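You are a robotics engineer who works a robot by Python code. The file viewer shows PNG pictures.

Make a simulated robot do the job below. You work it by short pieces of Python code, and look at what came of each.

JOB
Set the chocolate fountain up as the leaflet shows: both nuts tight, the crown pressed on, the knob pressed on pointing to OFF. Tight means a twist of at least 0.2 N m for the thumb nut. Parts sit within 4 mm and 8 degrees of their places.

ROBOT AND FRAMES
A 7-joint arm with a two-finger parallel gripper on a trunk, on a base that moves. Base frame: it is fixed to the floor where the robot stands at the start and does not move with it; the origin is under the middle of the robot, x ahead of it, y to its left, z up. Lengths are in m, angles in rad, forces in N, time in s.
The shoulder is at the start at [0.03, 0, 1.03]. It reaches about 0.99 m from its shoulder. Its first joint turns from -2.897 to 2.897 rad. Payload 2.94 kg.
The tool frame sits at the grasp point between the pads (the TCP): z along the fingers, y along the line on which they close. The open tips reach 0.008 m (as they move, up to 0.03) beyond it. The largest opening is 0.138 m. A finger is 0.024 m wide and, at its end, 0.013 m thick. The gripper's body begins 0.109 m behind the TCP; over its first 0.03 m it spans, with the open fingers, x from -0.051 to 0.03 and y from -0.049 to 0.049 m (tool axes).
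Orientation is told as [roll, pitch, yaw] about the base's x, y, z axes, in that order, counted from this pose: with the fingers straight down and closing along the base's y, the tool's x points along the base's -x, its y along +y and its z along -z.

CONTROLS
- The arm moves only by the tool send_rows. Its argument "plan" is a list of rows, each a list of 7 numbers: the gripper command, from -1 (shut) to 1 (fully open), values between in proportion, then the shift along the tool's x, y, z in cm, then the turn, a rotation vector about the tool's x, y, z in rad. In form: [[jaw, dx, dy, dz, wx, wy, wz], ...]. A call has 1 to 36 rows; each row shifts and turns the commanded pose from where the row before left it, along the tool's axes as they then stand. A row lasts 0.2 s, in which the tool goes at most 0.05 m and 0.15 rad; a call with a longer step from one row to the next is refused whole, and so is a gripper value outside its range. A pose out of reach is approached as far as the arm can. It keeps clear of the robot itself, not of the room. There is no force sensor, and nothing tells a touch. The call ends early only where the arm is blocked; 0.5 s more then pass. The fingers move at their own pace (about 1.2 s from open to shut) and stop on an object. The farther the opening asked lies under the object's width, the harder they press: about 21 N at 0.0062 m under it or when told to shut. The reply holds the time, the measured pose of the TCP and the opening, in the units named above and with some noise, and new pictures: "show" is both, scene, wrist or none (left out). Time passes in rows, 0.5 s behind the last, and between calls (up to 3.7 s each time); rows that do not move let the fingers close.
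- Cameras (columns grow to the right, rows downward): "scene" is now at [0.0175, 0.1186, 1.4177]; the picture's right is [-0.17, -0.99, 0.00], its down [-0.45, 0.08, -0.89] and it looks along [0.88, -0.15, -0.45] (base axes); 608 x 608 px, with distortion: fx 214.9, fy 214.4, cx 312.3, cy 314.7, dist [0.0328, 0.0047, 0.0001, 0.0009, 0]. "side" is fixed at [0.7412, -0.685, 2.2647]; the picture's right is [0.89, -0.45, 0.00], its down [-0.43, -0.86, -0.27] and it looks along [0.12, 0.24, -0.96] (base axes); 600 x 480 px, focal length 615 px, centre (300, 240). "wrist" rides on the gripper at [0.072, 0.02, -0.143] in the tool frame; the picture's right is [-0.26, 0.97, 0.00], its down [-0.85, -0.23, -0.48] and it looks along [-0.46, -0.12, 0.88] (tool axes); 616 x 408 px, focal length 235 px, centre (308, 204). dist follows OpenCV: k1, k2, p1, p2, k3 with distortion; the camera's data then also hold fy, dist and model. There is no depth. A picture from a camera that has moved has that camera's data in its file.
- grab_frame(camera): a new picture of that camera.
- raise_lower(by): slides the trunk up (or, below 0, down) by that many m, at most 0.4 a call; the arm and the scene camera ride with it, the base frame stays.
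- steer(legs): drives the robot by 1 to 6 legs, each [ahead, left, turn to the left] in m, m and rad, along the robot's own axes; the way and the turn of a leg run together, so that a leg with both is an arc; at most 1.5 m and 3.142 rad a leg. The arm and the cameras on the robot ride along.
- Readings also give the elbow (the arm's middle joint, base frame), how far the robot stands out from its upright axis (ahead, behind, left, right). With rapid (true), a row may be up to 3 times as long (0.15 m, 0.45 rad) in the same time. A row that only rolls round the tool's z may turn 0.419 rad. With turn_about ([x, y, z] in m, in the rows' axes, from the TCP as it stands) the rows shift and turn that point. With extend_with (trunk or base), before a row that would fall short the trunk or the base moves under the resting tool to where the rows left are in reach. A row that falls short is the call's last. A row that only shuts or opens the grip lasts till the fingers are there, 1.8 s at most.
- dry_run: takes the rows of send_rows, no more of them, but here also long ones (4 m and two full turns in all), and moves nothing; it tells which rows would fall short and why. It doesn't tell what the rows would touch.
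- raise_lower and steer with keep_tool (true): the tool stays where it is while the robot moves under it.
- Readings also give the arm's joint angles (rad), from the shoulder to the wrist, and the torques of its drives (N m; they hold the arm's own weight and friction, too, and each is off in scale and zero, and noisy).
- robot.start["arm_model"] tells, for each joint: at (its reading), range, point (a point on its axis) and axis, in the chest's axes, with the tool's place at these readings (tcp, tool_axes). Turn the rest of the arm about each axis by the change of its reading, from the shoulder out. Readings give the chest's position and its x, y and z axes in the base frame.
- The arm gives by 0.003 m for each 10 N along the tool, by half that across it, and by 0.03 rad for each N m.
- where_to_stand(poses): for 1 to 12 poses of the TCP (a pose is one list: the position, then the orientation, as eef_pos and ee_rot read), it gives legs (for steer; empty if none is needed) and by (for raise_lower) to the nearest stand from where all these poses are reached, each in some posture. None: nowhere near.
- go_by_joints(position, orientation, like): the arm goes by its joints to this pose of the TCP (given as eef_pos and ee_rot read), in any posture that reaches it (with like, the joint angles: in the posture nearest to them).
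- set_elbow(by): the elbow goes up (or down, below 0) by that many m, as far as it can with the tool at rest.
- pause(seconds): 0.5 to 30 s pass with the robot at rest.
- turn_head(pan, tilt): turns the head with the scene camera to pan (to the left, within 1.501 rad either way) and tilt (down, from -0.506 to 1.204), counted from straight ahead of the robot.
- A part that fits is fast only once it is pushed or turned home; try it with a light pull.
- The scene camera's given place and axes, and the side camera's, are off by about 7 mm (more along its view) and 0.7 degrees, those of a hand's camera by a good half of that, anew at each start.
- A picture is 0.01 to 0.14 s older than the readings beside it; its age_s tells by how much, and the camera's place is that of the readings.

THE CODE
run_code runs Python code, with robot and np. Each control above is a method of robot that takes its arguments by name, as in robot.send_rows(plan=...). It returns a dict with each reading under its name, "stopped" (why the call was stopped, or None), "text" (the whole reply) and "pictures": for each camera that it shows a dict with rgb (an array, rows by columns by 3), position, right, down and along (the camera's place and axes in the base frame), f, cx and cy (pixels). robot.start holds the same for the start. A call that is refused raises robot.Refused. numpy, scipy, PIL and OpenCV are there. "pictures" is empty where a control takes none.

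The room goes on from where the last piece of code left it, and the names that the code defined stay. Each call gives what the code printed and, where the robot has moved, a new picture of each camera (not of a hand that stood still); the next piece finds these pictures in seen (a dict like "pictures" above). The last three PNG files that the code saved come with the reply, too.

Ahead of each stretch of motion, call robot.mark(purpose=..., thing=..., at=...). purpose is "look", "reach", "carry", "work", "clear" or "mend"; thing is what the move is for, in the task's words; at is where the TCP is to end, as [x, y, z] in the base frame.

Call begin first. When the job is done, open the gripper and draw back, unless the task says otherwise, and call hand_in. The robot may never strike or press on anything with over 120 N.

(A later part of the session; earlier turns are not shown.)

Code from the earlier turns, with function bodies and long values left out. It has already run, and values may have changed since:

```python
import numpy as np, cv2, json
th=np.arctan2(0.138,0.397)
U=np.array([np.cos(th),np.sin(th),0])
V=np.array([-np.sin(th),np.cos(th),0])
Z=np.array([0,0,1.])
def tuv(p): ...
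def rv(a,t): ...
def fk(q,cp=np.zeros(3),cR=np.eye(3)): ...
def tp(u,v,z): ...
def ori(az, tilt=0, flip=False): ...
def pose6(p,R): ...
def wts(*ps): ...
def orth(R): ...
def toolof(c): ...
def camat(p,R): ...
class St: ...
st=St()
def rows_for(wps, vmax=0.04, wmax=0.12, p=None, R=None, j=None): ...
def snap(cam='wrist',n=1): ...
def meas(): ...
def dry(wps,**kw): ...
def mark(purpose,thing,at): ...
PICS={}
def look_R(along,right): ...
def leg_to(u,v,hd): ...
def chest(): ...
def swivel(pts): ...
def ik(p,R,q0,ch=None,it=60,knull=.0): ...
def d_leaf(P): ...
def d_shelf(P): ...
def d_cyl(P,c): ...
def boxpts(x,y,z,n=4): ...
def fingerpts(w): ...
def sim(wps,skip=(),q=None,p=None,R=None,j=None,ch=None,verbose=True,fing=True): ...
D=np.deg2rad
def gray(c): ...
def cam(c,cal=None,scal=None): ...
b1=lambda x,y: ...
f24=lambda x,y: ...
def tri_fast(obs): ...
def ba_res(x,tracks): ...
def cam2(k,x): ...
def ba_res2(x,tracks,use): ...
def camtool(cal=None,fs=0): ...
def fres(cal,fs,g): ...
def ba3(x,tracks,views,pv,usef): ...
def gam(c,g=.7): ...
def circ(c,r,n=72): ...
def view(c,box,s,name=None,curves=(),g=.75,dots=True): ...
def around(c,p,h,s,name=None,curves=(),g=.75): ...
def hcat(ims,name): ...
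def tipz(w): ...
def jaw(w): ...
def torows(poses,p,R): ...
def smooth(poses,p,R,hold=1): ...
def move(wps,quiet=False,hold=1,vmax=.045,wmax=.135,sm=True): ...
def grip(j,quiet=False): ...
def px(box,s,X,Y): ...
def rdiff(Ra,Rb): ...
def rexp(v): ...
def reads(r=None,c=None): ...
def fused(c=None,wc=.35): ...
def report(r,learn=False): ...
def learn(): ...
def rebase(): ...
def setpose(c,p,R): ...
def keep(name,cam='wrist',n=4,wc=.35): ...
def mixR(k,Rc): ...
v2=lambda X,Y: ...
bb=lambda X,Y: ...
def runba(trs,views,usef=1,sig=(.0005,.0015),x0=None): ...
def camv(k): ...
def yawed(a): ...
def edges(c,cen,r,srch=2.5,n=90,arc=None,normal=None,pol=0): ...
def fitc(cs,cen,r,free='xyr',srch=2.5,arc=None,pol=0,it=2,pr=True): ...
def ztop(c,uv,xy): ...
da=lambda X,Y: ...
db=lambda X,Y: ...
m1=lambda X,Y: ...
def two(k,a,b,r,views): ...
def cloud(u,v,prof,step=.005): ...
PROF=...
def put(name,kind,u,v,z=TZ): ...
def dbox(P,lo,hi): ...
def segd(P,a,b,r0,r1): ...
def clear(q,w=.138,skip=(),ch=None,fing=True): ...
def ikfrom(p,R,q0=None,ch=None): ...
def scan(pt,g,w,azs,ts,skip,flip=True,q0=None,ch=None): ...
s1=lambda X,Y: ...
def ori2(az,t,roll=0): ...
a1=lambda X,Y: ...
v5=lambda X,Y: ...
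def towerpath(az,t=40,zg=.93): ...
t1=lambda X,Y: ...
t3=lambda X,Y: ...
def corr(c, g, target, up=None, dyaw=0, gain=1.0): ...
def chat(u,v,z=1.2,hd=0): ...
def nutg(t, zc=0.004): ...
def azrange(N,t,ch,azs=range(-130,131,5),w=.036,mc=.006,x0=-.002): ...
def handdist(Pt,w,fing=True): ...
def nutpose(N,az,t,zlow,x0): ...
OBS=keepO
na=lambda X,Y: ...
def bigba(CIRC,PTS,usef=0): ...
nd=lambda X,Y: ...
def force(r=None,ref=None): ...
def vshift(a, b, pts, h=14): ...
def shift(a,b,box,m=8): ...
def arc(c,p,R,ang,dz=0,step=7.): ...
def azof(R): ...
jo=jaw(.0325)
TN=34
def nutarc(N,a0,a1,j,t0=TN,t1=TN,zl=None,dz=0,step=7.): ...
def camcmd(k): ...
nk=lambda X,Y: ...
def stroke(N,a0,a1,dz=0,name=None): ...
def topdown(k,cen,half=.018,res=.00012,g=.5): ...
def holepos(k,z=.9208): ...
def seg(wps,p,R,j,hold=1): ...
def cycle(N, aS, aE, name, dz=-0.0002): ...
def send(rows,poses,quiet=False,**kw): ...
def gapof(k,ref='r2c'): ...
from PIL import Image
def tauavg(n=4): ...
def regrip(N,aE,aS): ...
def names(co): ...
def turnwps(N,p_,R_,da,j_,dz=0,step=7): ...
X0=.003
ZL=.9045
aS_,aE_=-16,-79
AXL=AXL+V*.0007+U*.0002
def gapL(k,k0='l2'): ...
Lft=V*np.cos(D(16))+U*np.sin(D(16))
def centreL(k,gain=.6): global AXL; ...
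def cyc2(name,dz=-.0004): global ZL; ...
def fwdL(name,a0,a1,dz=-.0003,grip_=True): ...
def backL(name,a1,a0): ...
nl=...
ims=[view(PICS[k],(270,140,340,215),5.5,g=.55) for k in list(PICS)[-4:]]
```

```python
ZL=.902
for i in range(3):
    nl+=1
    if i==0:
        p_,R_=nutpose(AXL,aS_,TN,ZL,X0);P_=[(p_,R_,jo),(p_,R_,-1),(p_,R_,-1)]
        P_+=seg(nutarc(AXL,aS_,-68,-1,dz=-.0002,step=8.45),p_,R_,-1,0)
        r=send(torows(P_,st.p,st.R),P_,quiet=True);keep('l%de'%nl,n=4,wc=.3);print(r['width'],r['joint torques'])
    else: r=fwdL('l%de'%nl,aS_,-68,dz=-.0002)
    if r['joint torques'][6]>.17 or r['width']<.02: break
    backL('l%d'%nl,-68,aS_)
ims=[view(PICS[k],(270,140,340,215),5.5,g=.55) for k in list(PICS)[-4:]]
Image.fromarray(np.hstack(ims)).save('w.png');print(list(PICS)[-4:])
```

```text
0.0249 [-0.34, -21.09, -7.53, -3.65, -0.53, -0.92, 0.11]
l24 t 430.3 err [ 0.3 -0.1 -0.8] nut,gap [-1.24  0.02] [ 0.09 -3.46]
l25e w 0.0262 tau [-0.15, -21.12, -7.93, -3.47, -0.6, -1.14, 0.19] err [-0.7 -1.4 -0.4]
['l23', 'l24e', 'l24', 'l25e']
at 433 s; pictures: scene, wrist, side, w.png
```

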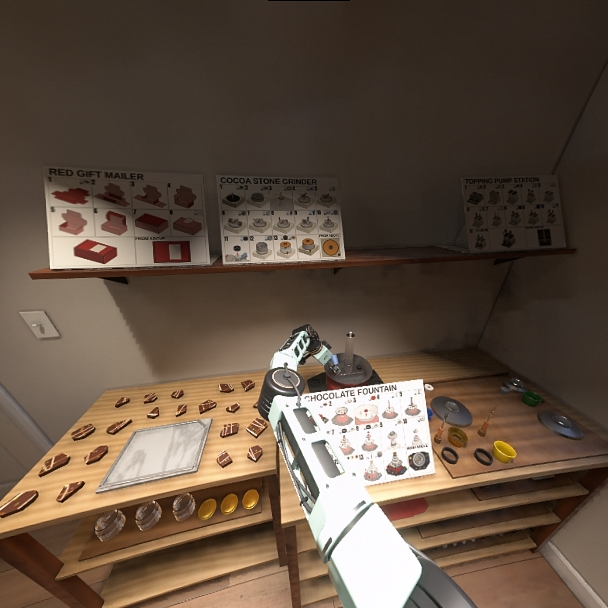

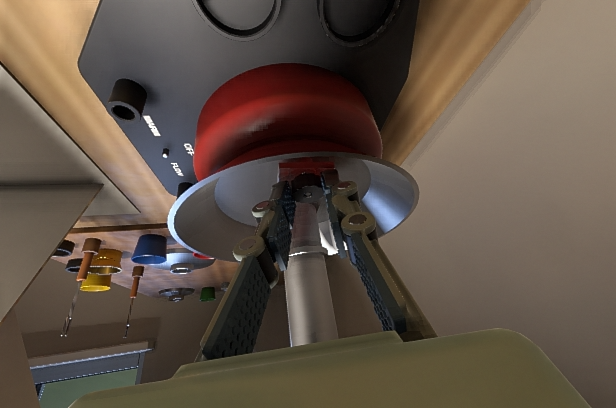

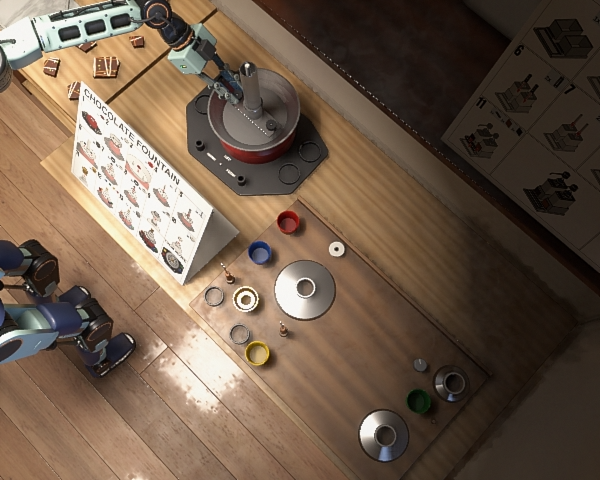

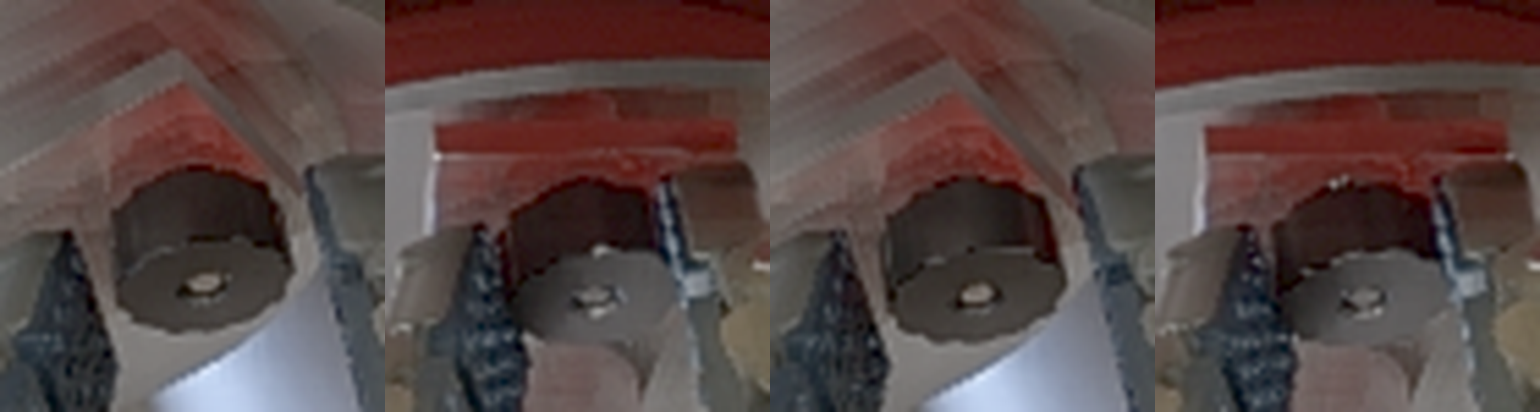

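```python
print(tauavg(2));r=st.last
print(r['joint angles'],tuv(np.array(r['elbow'])))
print(sorted([(round(float(x),3),k) for k,x in clear(np.array(r['joint angles']),.026).items()])[:8])
for k in ('l2','l10','l20','l24','l21e','l23e','l24e'): print(k,PICS[k]['r']['joint angles'],tuv(np.array(PICS[k]['r']['elbow'])))
```

```text
(array([ -0.02, -21.6 ,  -8.27,  -3.5 ,  -0.62,  -1.01,   0.2 ]), array([0.19, 0.21]))
[-0.443, 1.494, -1.246, 0.859, 0.792, 1.012, 1.004] [ 0.51   -0.0044  1.2159]
[(0.004, 'flange'), (0.008, 'studL'), (0.014, 'bowl'), (0.02, 'tower'), (0.038, 'motor'), (0.079, 'leaf'), (0.083, 'nut1'), (0.091, 'studR')]
l2 [0.101, 0.934, -0.059, 1.431, -0.202, 0.199, 0.351] [ 0.4822 -0.1585  1.3845]
l10 [0.033, 0.941, -0.159, 1.431, 0.106, 0.19, 0.099] [ 0.4822 -0.1463  1.3822]
l20 [-0.084, 0.965, -0.346, 1.426, 0.653, 0.236, -0.344] [ 0.4837 -0.1168  1.3757]
l24 [-0.161, 1.0, -0.464, 1.426, 0.916, 0.278, -0.536] [ 0.4888 -0.0939  1.3697]
l21e [-0.283, 1.539, -1.203, 0.494, 0.639, 1.253, 1.344] [ 0.528  -0.0611  1.199 ]
l23e [-0.288, 1.548, -1.246, 0.499, 0.686, 1.258, 1.328] [ 0.5296 -0.0538  1.1985]
l24e [-0.44, 1.48, -1.218, 0.86, 0.763, 1.004, 1.016] [ 0.5109 -0.0085  1.2207]
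at 434 s; pictures: scene, wrist, side
```

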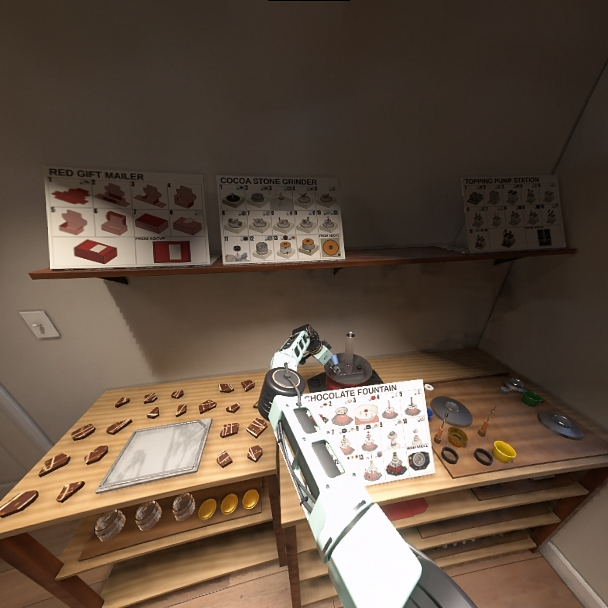

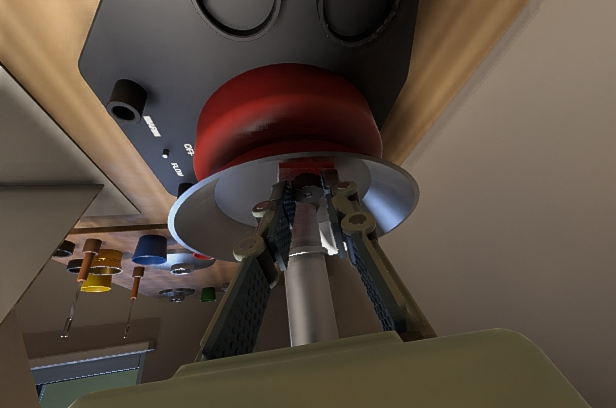

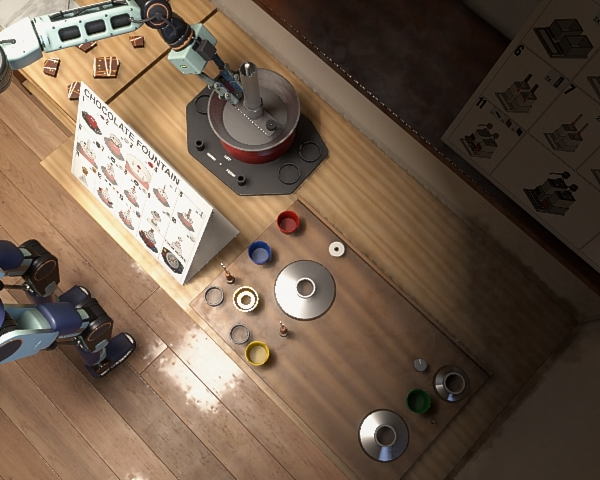

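```python
backL('l25',-68,-24)
nl+=1
r=fwdL('l26a',-24,-42,dz=0);print(tauavg(2))
ims=[view(PICS[k],(280,165,340,215),12,g=.5) for k in ('l25','l26a')]
Image.fromarray(np.hstack(ims)).save('w.png')
```

```text
l25 t 436.5 err [ 0.  -2.  -0.8] nut,gap [0.58 5.52] [3.12 1.8 ]
l26a w 0.0256 tau [-1.16, -19.61, -7.33, -4.88, -0.11, -0.82, 0.1] err [-1.1 -2.9  0.3]
(array([ -1.67, -19.19,  -7.65,  -4.97,  -0.01,  -0.74,   0.11]), array([0.1 , 0.12]))
at 440 s; pictures: scene, wrist, side, w.png
```

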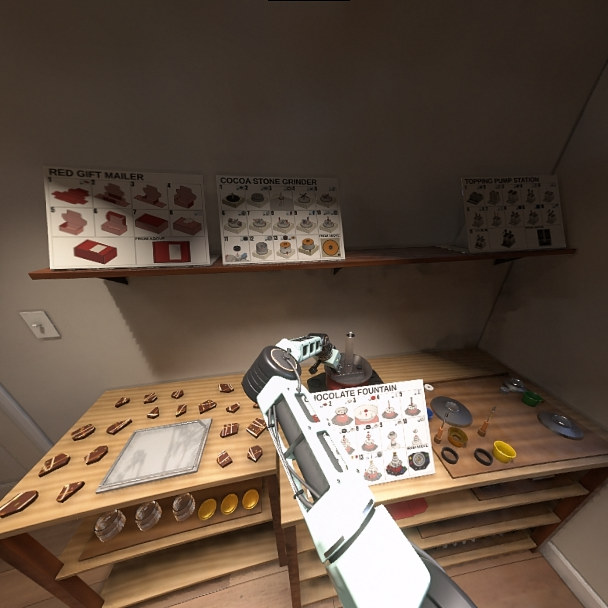

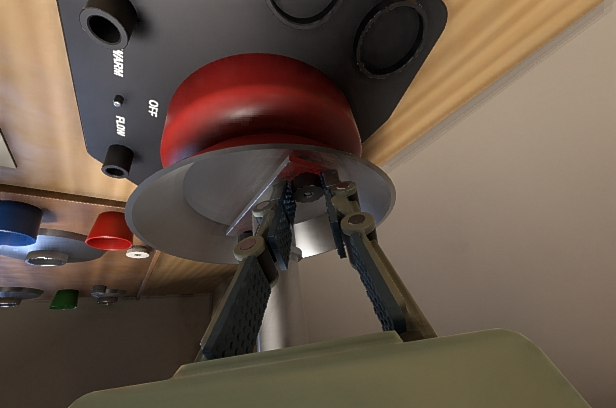

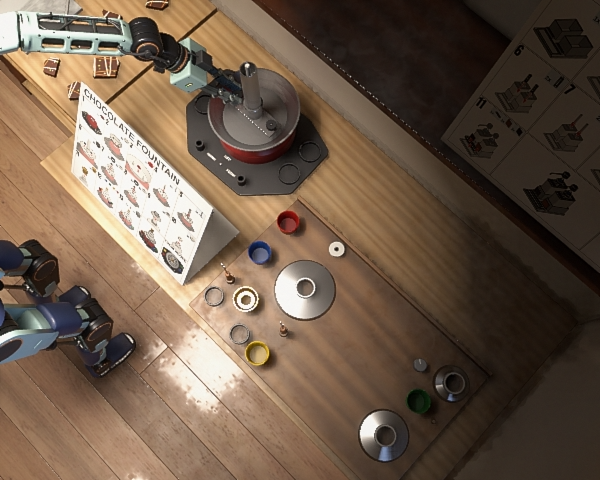

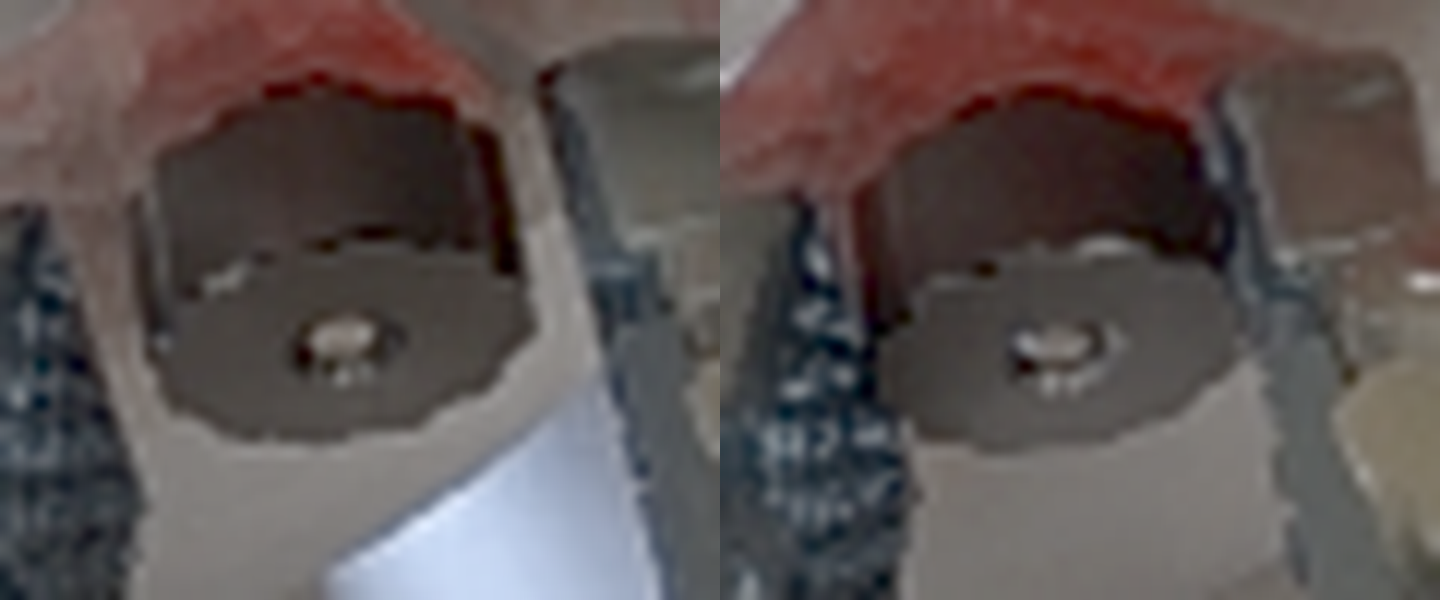

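```python
AXL=AXL-Lft*.0007
r=fwdL('l26b',-42,-72,dz=-.0001,grip_=False);print(tauavg(2))
ims=[view(PICS[k],(280,165,340,215),12,g=.5) for k in ('l26a','l26b')]
Image.fromarray(np.hstack(ims)).save('w.png')
```

```text
l26b w 0.0261 tau [-0.89, -21.53, -7.36, -2.84, -0.58, -0.94, 0.19] err [-0.8 -1.6 -0.3]
(array([ -0.65, -21.85,  -7.28,  -3.24,  -0.62,  -0.86,   0.13]), array([0.15, 0.11]))
at 442 s; pictures: scene, wrist, side, w.png
```

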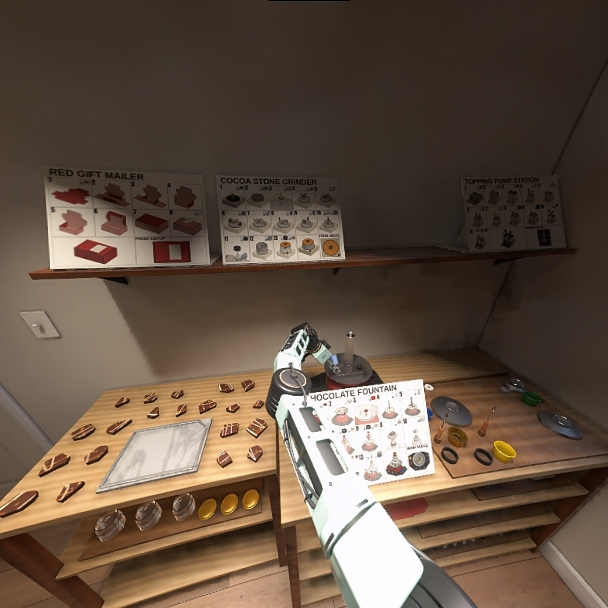

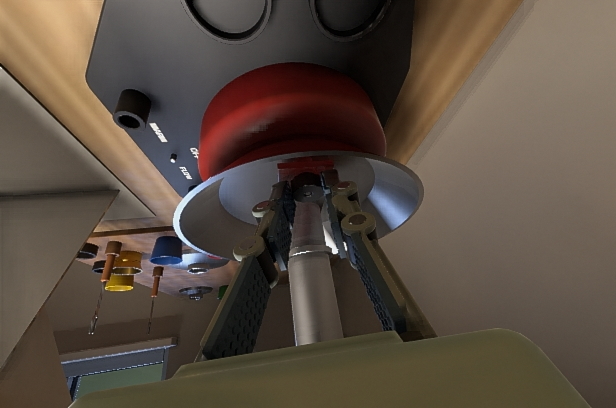

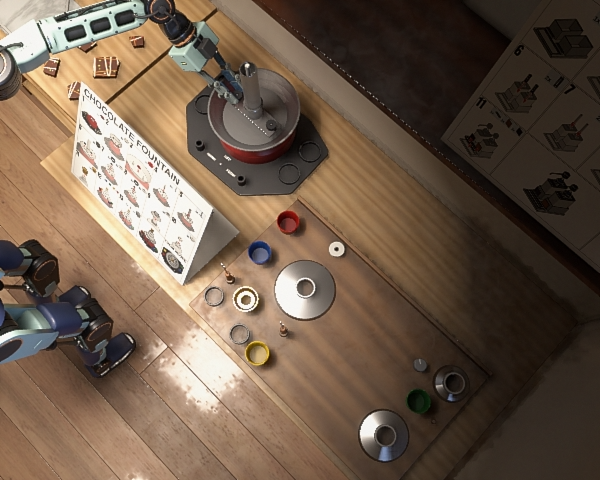

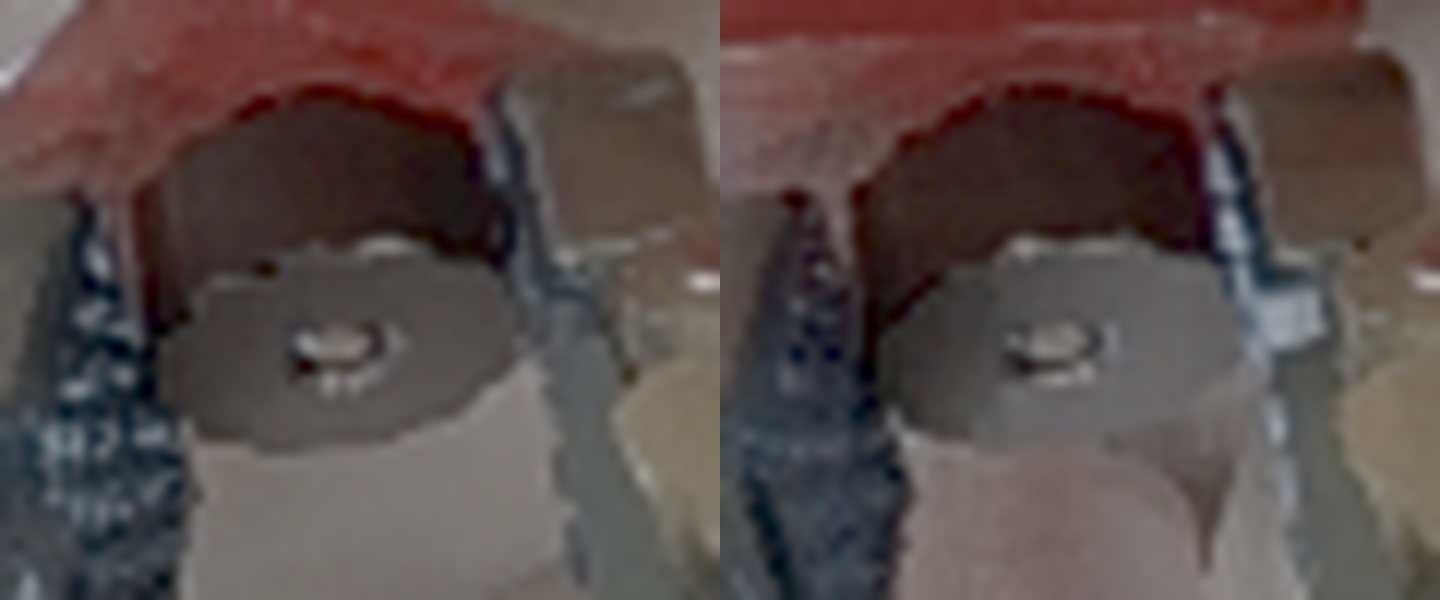

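```python
P_=[(st.p,st.R,jo)]+seg(nutarc(AXL,-72,-20,jo,step=8.45),st.p,st.R,jo,0)
P_+=[(P_[-1][0],P_[-1][1],jo),(P_[-1][0],P_[-1][1],-1)]
r=send(torows(P_,st.p,st.R),P_,quiet=True);keep('l27_0',n=6,wc=.3);print(-20,r['width'],r['joint torques'])
for i,a1 in enumerate((-26,-32,-38,-44)):
    P_=nutarc(AXL,a1+6,a1,-1,step=3.1)
    r=send(torows(P_,st.p,st.R),P_,quiet=True);keep('l27_%d'%(i+1),n=6,wc=.3);print(a1,r['width'],r['joint torques'])
    if r['width']<.02: break
ims=[view(PICS['l27_%d'%k],(288,170,328,208),12,g=.5) for k in range(5) if 'l27_%d'%k in PICS]
while len(ims)<6: ims.append(ims[0]*0)
Image.fromarray(np.vstack([np.hstack(ims[:3]),np.hstack(ims[3:])])).save('w.png')
```

```text
-20 0.0251 [-0.05, -18.75, -5.33, -6.29, 0.01, -0.67, 0.13]
-26 0.0255 [0.25, -19.51, -5.53, -5.48, 0.22, -0.71, 0.23]
-32 0.0259 [-0.47, -18.68, -6.93, -5.65, 0.03, -0.73, 0.16]
-38 0.0259 [-0.42, -19.13, -7.18, -4.49, -0.01, -0.66, 0.14]
-44 0.0256 [-1.06, -20.1, -8.91, -5.29, -0.1, -1.02, 0.11]
at 449 s; pictures: scene, wrist, side, w.png
```

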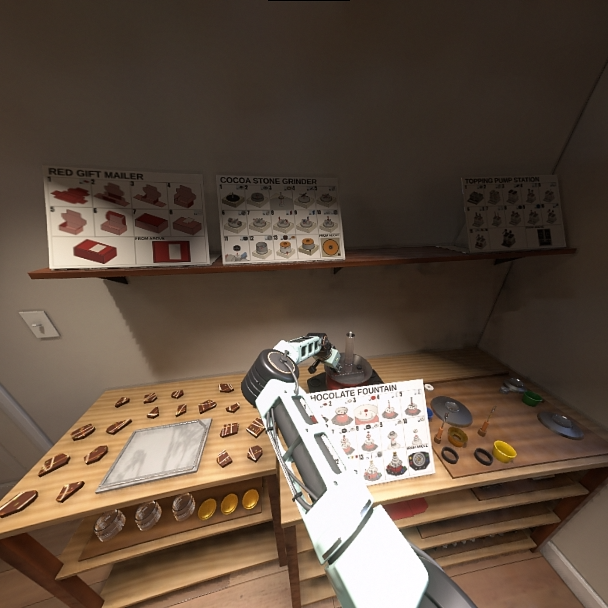

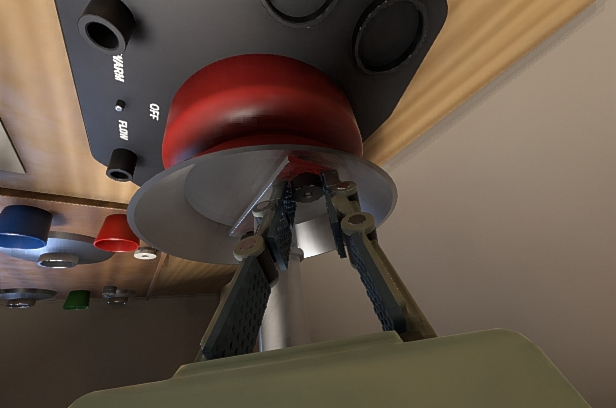

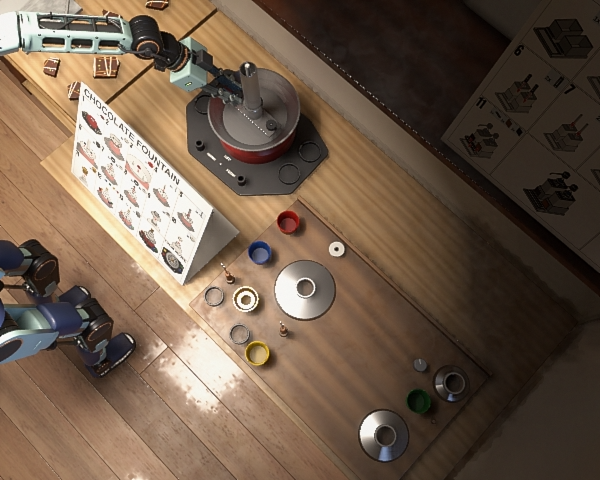

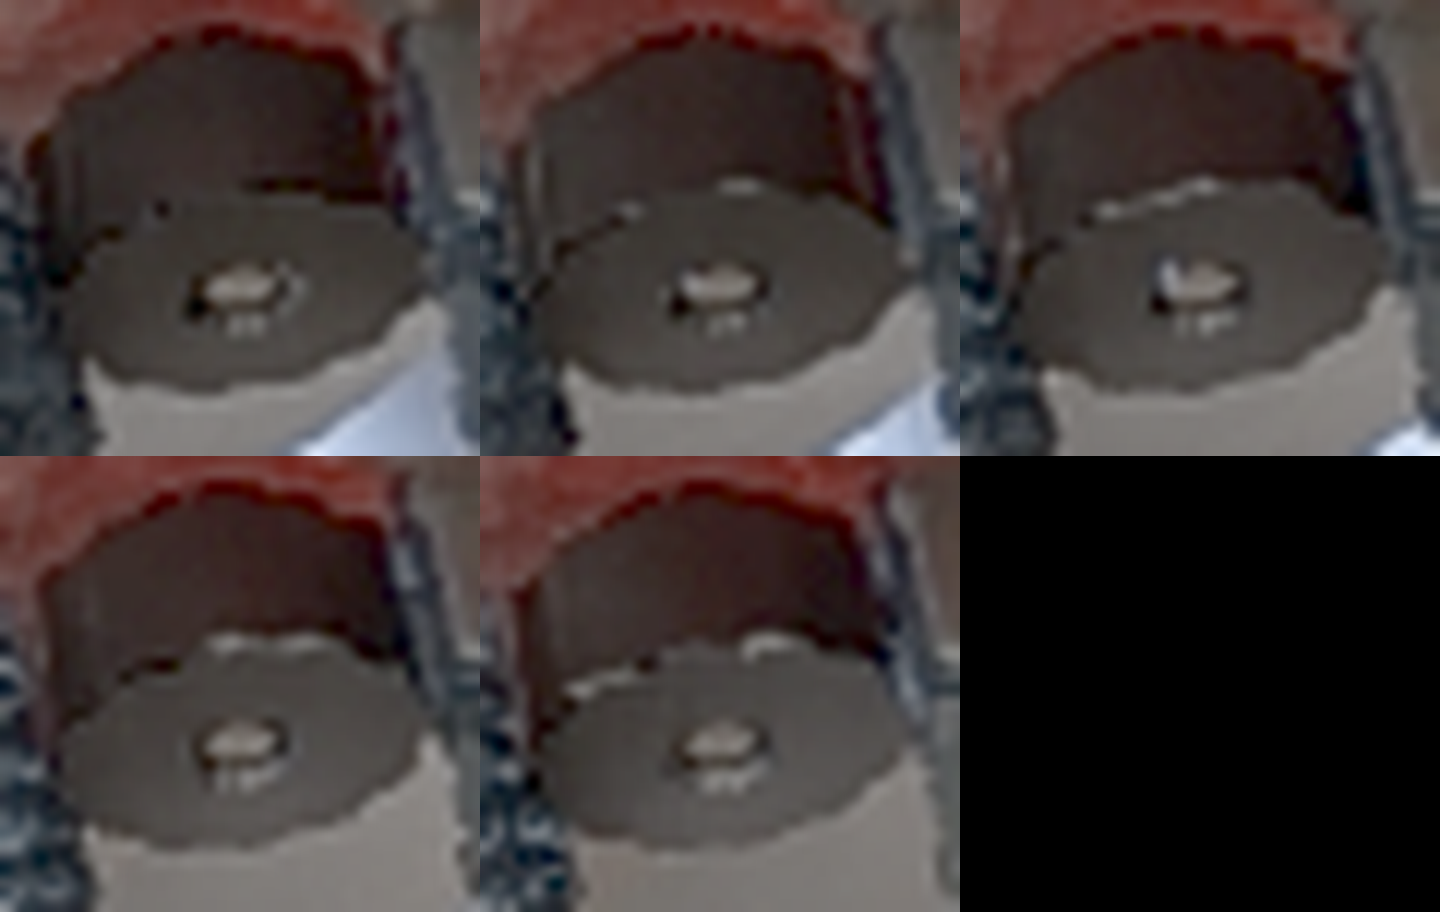

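```python
a0=-44
for i,a1 in enumerate((-53,-57,-60)):
    P_=nutarc(AXL,a0,a1,-1,step=3.1);a0=a1
    r=send(torows(P_,st.p,st.R),P_,quiet=True);keep('l27_%d'%(i+5),n=6,wc=.3);print(a1,r['width'],r['joint torques'])
    if r['width']<.02: break
    if r['joint torques'][6]>.24:
        print(tauavg(3));break
ims=[view(PICS['l27_%d'%k],(288,170,328,208),12,g=.5) for k in range(5,8) if 'l27_%d'%k in PICS]
Image.fromarray(np.hstack(ims)).save('w.png')
```

```text
-53 0.0247 [-1.03, -19.36, -8.57, -3.47, -0.05, -0.74, 0.29]
(array([  0.03, -19.74,  -8.71,  -3.23,  -0.29,  -0.57,   0.27]), array([0.25, 0.26, 0.3 ]))
at 451 s; pictures: scene, wrist, side, w.png
```

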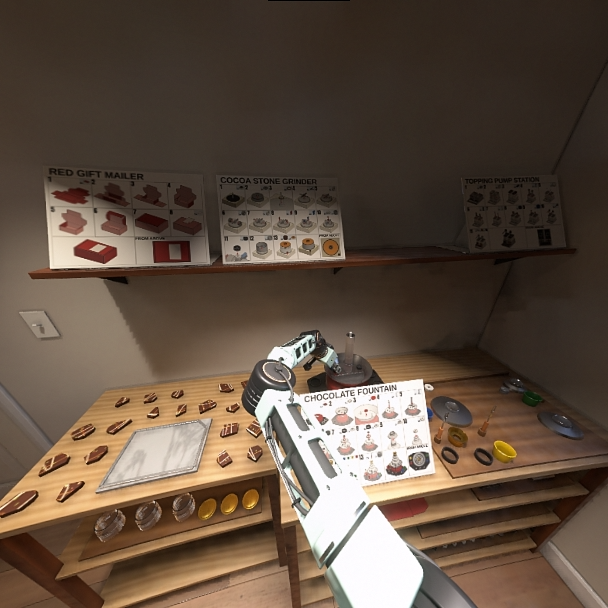

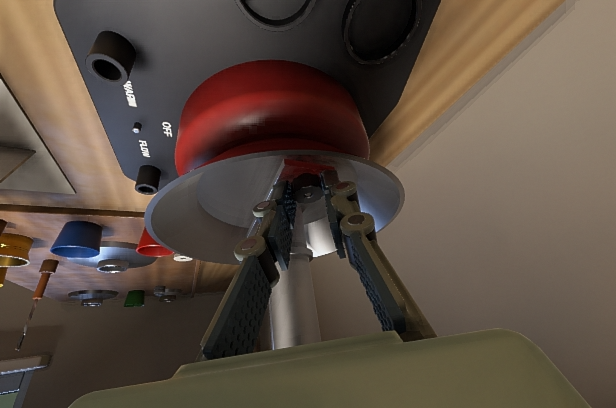

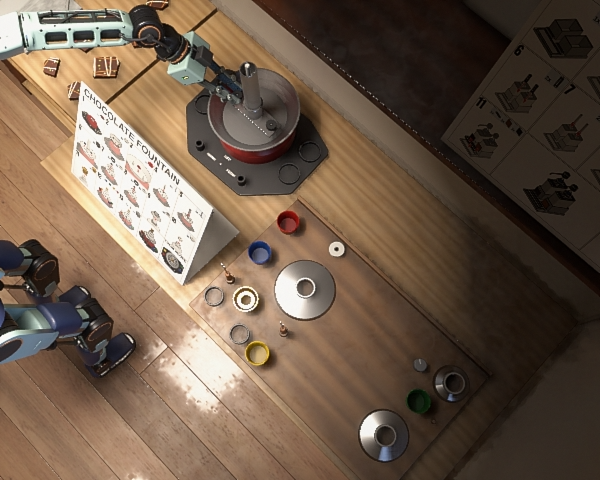

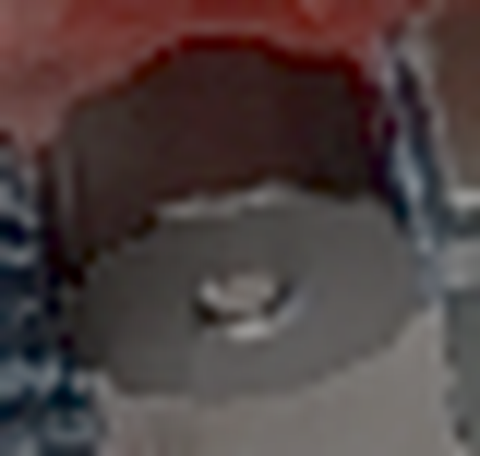

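```python
print(PROF); print([round(tipz(w),4) for w in (0,.026,.038,.047,.058,.065,.08)])
print({k:(np.round(tuv(C.mean(0)),3),np.round(C[:,2].max(),3)) for k,C in OBS.items()})
for k in ('tow1','tow3','tow4','tow5','tow6','tow9','aug4'):
    c=PICS[k];p_,R_=c['tool'];z=tuv(R_[:,2]);print(k,np.round(tuv(p_),4),'az %.1f tilt %.1f'%(azof(R_),np.degrees(np.arccos(-z[2]))),'xup %.2f'%R_[2,0],c['r']['joint angles'] if 'r' in c else '')
i1=view('l25e',(40,215,240,340),4,g=.6);i2=view('l26a',(0,190,200,315),4,g=.6)
i3=view('nut2d',(0,135,200,260),4,g=.6);i4=view('nut2c',(240,205,440,330),4,g=.5)
Image.fromarray(np.vstack([np.hstack([i1,i2]),np.hstack([i3,i4])])[::-1,::-1]).save('w.png')
```

```text
{'cup': [(0.021, 0), (0.027, 0.043)], 'fork': [(0.011, 0), (0.011, 0.023), (0.006, 0.024), (0.006, 0.07), (0.002, 0.071), (0.002, 0.13), (0.006, 0.14), (0.006, 0.17)], 'ring': [(0.0235, 0), (0.0235, 0.02)], 'crown': [(0.024, 0), (0.024, 0.022), (0.031, 0.045)], 'nut': [(0.014, 0), (0.014, 0.017)], 'white': [(0.019, 0), (0.019, 0.017)], 'knob': [(0.016, 0), (0.016, 0.025)], 'tierL': [(0.077, 0), (0.075, 0.007), (0.024, 0.022), (0.0237, 0.032)], 'tierM': [(0.062, 0), (0.06, 0.007), (0.024, 0.022), (0.0237, 0.032)], 'tierS': [(0.047, 0), (0.045, 0.007), (0.024, 0.022), (0.0237, 0.032)], 'tower': [(0.0195, 0), (0.0195, 0.043), (0.0235, 0.044), (0.0235, 0.05), (0.0195, 0.051), (0.0195, 0.199), (0.005, 0.2), (0.005, 0.213)], 'auger': [(0.016, 0), (0.016, 0.18), (0.005, 0.181), (0.005, 0.215)], 'seal': [(0.014, 0), (0.014, 0.007)], 'bowl': [(0.0, 0), (0.0797, 0), (0.109, 0.036), (0.1135, 0.036)], 'motor': [(0.095, -0.07), (0.095, -0.015)], 'stud': [(0.008, 0), (0.008, 0.01), (0.003, 0.011), (0.003, 0.032)], 'holder': [(0.011, 0), (0.011, 0.026)]}
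[np.float64(0.0272), np.float64(0.0296), np.float64(0.0299), np.float64(0.0298), np.float64(0.0292), np.float64(0.0286), np.float64(0.0266)]
{'red': (array([ 0.773, -0.554,  0.833]), np.float64(0.853)), 'blue': (array([ 0.672, -0.559,  0.833]), np.float64(0.853)), 'yellow': (array([ 0.5  , -0.724,  0.833]), np.float64(0.853)), 'green': (array([ 0.677, -1.057,  0.833]), np.float64(0.853)), 'fork1': (array([ 0.579, -0.549,  0.88 ]), np.float64(0.98)), 'fork2': (array([ 0.579, -0.729,  0.88 ]), np.float64(0.98)), 'ring1': (array([ 0.523, -0.554,  0.82 ]), np.float64(0.83)), 'ring2': (array([ 0.504, -0.66 ,  0.82 ]), np.float64(0.83)), 'crown': (array([ 0.57 , -0.616,  0.833]), np.float64(0.855)), 'white': (array([ 0.811, -0.681,  0.818]), np.float64(0.827)), 'knob': (array([ 0.744, -1.009,  0.822]), np.float64(0.835)), 'tierL': (array([ 0.687, -0.695,  0.822]), np.float64(0.842)), 'tierM': (array([ 0.571, -1.052,  0.822]), np.float64(0.842)), 'tierS': (array([ 0.764, -1.088,  0.823]), np.float64(0.842)), 'bowl': (array([ 0.904, -0.312,  0.898]), np.float64(0.919)), 'motor': (array([ 0.904, -0.312,  0.84 ]), np.float64(0.868)), 'studL': (array([ 0.901, -0.254,  0.894]), np.float64(0.915)), 'studR': (array([ 0.907, -0.369,  0.894]), np.float64(0.915)), 'holdL': (array([ 0.767, -0.245,  0.825]), np.float64(0.838)), 'holdR': (array([ 0.774, -0.389,  0.825]), np.float64(0.838)), 'tower': (array([ 0.904, -0.311,  0.997]), np.float64(1.112)), 'flange': (array([ 0.905, -0.311,  0.899]), np.float64(0.899)), 'rim': (array([ 0.844, -0.834,  0.824]), np.float64(0.833)), 'nut1': (array([ 0.909, -0.369,  0.912]), np.float64(0.916))}
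tow1 [ 0.4431 -0.8697  0.9787] az 10.0 tilt 40.0 xup -0.64 [0.855, 0.564, -0.518, 2.258, 1.386, 0.984, -2.648]
tow3 [ 0.5021 -0.8589  0.9387] az 9.9 tilt 39.9 xup -0.64 [0.789, 0.67, -0.412, 2.215, 1.571, 0.906, -2.681]
tow4 [ 0.8985 -0.3146  1.2541] az 19.3 tilt 40.2 xup -0.65 [-0.494, 0.62, -0.351, 1.115, 0.346, 0.749, -0.216]
tow5 [ 0.8967 -0.3136  1.1757] az 18.8 tilt 39.9 xup -0.64 [-0.487, 0.653, -0.304, 1.276, 0.365, 0.555, -0.26]
tow6 [ 0.8969 -0.314   1.0779] az 18.9 tilt 40.0 xup -0.64 [-0.447, 0.749, -0.227, 1.388, 0.447, 0.342, -0.363]
tow9 [ 0.8967 -0.3136  1.0195] az 19.0 tilt 40.0 xup -0.64 [-0.393, 0.829, -0.141, 1.419, 0.463, 0.218, -0.41]
aug4 [ 0.6685 -1.1099  1.0994] az -45.2 tilt 24.9 xup -0.42 [0.627, 0.88, -0.503, 1.04, 0.541, 0.892, -0.349]
at 451 s; pictures: w.png
```

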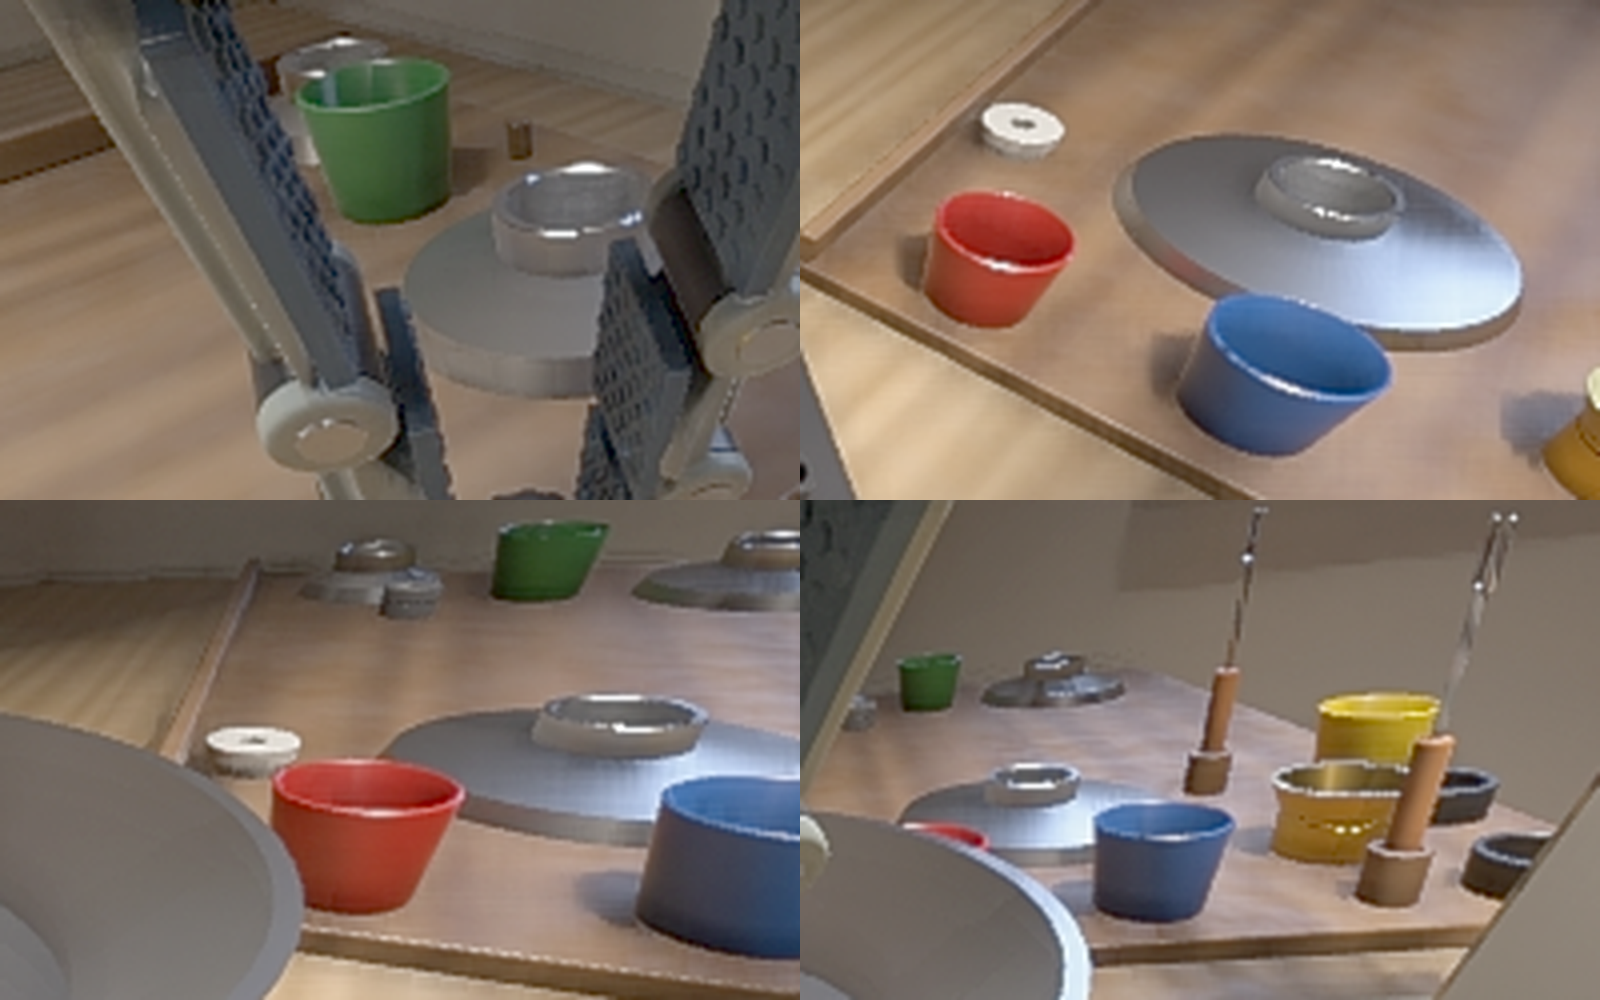

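```python
def gpose(N,az,t,zlow,x0,w,flip=True):
    R_=ori2(az,t,180 if flip else 0);s_=-1 if flip else 1
    return N*[1,1,0]+Z*(zlow+(.012-x0)*np.sin(D(t)))-R_@np.array([s_*x0,0,tipz(w)]),R_
def solve(p_,R_,ch_,side=-1,flip=True):
    d_=p_-ch_[0];a_=np.arctan2(d_@V,d_@U)-(np.arctan2(ch_[1][1,0],ch_[1][0,0])-th)
    q0=np.array([-a_,.85,0,1.4,0,.45,(side*2.5 if flip else 0)]);return ikfrom(p_,R_,q0,ch_)
def scan2(N,azs,ts,zlow,x0,w,ch_,skip=(),side=-1,flip=True,wo=None):
    for t_ in ts:
        for az in azs:
            p_,R_=gpose(N,az,t_,zlow,x0,w,flip);q_,e_=solve(p_,R_,ch_,side,flip)
            cl=sorted([(round(float(x),3),k) for k,x in clear(q_,wo or w,skip,ch_).items() if k!='table'])[:3]
            print('  t',t_,'az',az,'e%.3f'%e_,np.round(q_,2),cl)
TW0=tp(.9043,-.3112,0);chR=chat(.146,-.547)
for zl in (1.137,.952):
    print('fountain',zl);scan2(TW0,(0,-10),(24,28,32),zl,.006,.0474,chR,wo=.06)
print('tierL');scan2(tp(.6876,-.6951,0),(-30,-40,-50),(28,),.832,.006,.0474,chR,('tierL',),wo=.06)
print('tierM');scan2(tp(.5714,-1.0524,0),(-65,-75),(28,),.832,.006,.0474,chR,('tierM',),wo=.06)
print('tierS');scan2(tp(.765,-1.089,0),(-55,-62),(28,32),.832,.006,.0474,chR,('tierS',),wo=.06)
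print('ring1');scan2(tp(.5234,-.5538,0),(-20,-40,-60,-80),(28,),.818,.004,.0464,chR,('ring1',),wo=.058)
print('ring2');scan2(tp(.5044,-.6597,0),(-35,-50,-65),(28,),.818,.004,.0464,chR,('ring2',),wo=.058)
```

```text
fountain 1.137
  t 24 az 0 e0.000 [-0.37  0.9  -0.01  0.7  -0.15  1.15 -2.74] [(0.004, 'shelf'), (0.036, 'tower'), (0.222, 'nut1')]
  t 24 az -10 e0.000 [-0.43  0.96 -0.1   0.59 -0.14  1.23 -2.56] [(0.004, 'shelf'), (0.036, 'tower'), (0.222, 'nut1')]
  t 28 az 0 e0.000 [-0.4   0.82 -0.04  0.89 -0.17  0.99 -2.7 ] [(0.016, 'shelf'), (0.036, 'tower'), (0.222, 'nut1')]
  t 28 az -10 e0.000 [-0.47  0.87 -0.14  0.8  -0.17  1.07 -2.52] [(0.016, 'shelf'), (0.036, 'tower'), (0.222, 'nut1')]
  t 32 az 0 e0.000 [-0.43  0.75 -0.08  1.03 -0.2   0.85 -2.66] [(0.029, 'shelf'), (0.036, 'tower'), (0.222, 'nut1')]
  t 32 az -10 e0.000 [-0.52  0.81 -0.19  0.94 -0.21  0.94 -2.47] [(0.029, 'shelf'), (0.036, 'tower'), (0.22, 'leaf')]
fountain 0.952
  t 24 az 0 e0.000 [-0.39  1.03 -0.05  1.   -0.16  0.73 -2.67] [(0.003, 'tower'), (0.037, 'nut1'), (0.04, 'studL')]
  t 24 az -10 e0.000 [-0.46  1.07 -0.14  0.93 -0.14  0.8  -2.47] [(0.003, 'tower'), (0.038, 'nut1'), (0.04, 'studL')]
  t 28 az 0 e0.000 [-0.43  0.98 -0.09  1.12 -0.19  0.59 -2.62] [(0.008, 'tower'), (0.037, 'nut1'), (0.04, 'studL')]
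  t 28 az -10 e0.000 [-0.51  1.02 -0.2   1.05 -0.17  0.68 -2.42] [(0.008, 'tower'), (0.038, 'nut1'), (0.04, 'studL')]
  t 32 az 0 e0.000 [-0.48  0.95 -0.15  1.23 -0.21  0.47 -2.56] [(0.008, 'tower'), (0.037, 'nut1'), (0.04, 'studL')]
  t 32 az -10 e0.000 [-0.57  1.   -0.27  1.15 -0.19  0.56 -2.36] [(0.008, 'tower'), (0.038, 'nut1'), (0.04, 'studL')]
tierL
  t 28 az -30 e0.000 [-0.07  0.81 -0.31  2.1  -0.14 -0.19 -2.57] [(0.028, 'fork2'), (0.035, 'fork1'), (0.054, 'blue')]
  t 28 az -40 e0.000 [-0.22  0.84 -0.42  2.07 -0.07 -0.11 -2.38] [(0.038, 'fork1'), (0.04, 'fork2'), (0.057, 'blue')]
  t 28 az -50 e0.000 [-0.32  0.89 -0.5   2.02 -0.03 -0.01 -2.19] [(0.042, 'fork1'), (0.046, 'fork2'), (0.063, 'blue')]
tierM
  t 28 az -65 e0.000 [ 0.7   0.93 -0.19  1.71 -0.19  0.05 -2.6 ] [(0.035, 'green'), (0.113, 'tierS'), (0.117, 'knob')]
  t 28 az -75 e0.000 [ 0.57  0.96 -0.31  1.67 -0.14  0.12 -2.4 ] [(0.034, 'green'), (0.112, 'tierS'), (0.116, 'knob')]
tierS
  t 28 az -55 e0.000 [ 0.68  1.29 -0.04  0.85 -0.18  0.53 -2.73] [(0.027, 'green'), (0.032, 'rim'), (0.047, 'knob')]
  t 28 az -62 e0.000 [ 0.63  1.32 -0.12  0.8  -0.16  0.58 -2.58] [(0.022, 'green'), (0.031, 'rim'), (0.051, 'knob')]
  t 32 az -55 e0.000 [ 0.65  1.25 -0.09  0.98 -0.2   0.38 -2.67] [(0.024, 'green'), (0.033, 'rim'), (0.045, 'knob')]
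  t 32 az -62 e0.000 [ 0.58  1.28 -0.19  0.93 -0.17  0.44 -2.51] [(0.019, 'green'), (0.032, 'rim'), (0.048, 'knob')]
ring1
  t 28 az -20 e0.042 [-0.57  0.8  -0.36  2.57  0.09 -0.64 -2.51] [(0.0, 'leaf'), (0.007, 'crown'), (0.017, 'fork1')]
  t 28 az -40 e0.000 [-0.87  0.85 -0.52  2.53  0.22 -0.35 -2.12] [(0.002, 'leaf'), (0.015, 'fork1'), (0.038, 'crown')]
  t 28 az -60 e0.000 [-1.    0.9  -0.63  2.4   0.24 -0.03 -1.76] [(0.0, 'leaf'), (0.004, 'fork1'), (0.041, 'crown')]
  t 28 az -80 e0.000 [-1.    0.94 -0.66  2.26  0.25  0.25 -1.48] [(0.0, 'leaf'), (0.002, 'fork1'), (0.03, 'crown')]
ring2
  t 28 az -35 e0.049 [-0.22  0.8  -0.34  2.57  0.06 -0.67 -2.56] [(0.001, 'crown'), (0.006, 'yellow'), (0.04, 'fork2')]
  t 28 az -50 e0.008 [-0.46  0.83 -0.47  2.57  0.18 -0.47 -2.26] [(-0.005, 'crown'), (0.007, 'yellow'), (0.035, 'ring1')]
  t 28 az -65 e0.000 [-0.63  0.87 -0.57  2.49  0.23 -0.24 -1.98] [(-0.004, 'crown'), (0.019, 'yellow'), (0.044, 'ring1')]
at 451 s; pictures: none, as the robot has not moved
```

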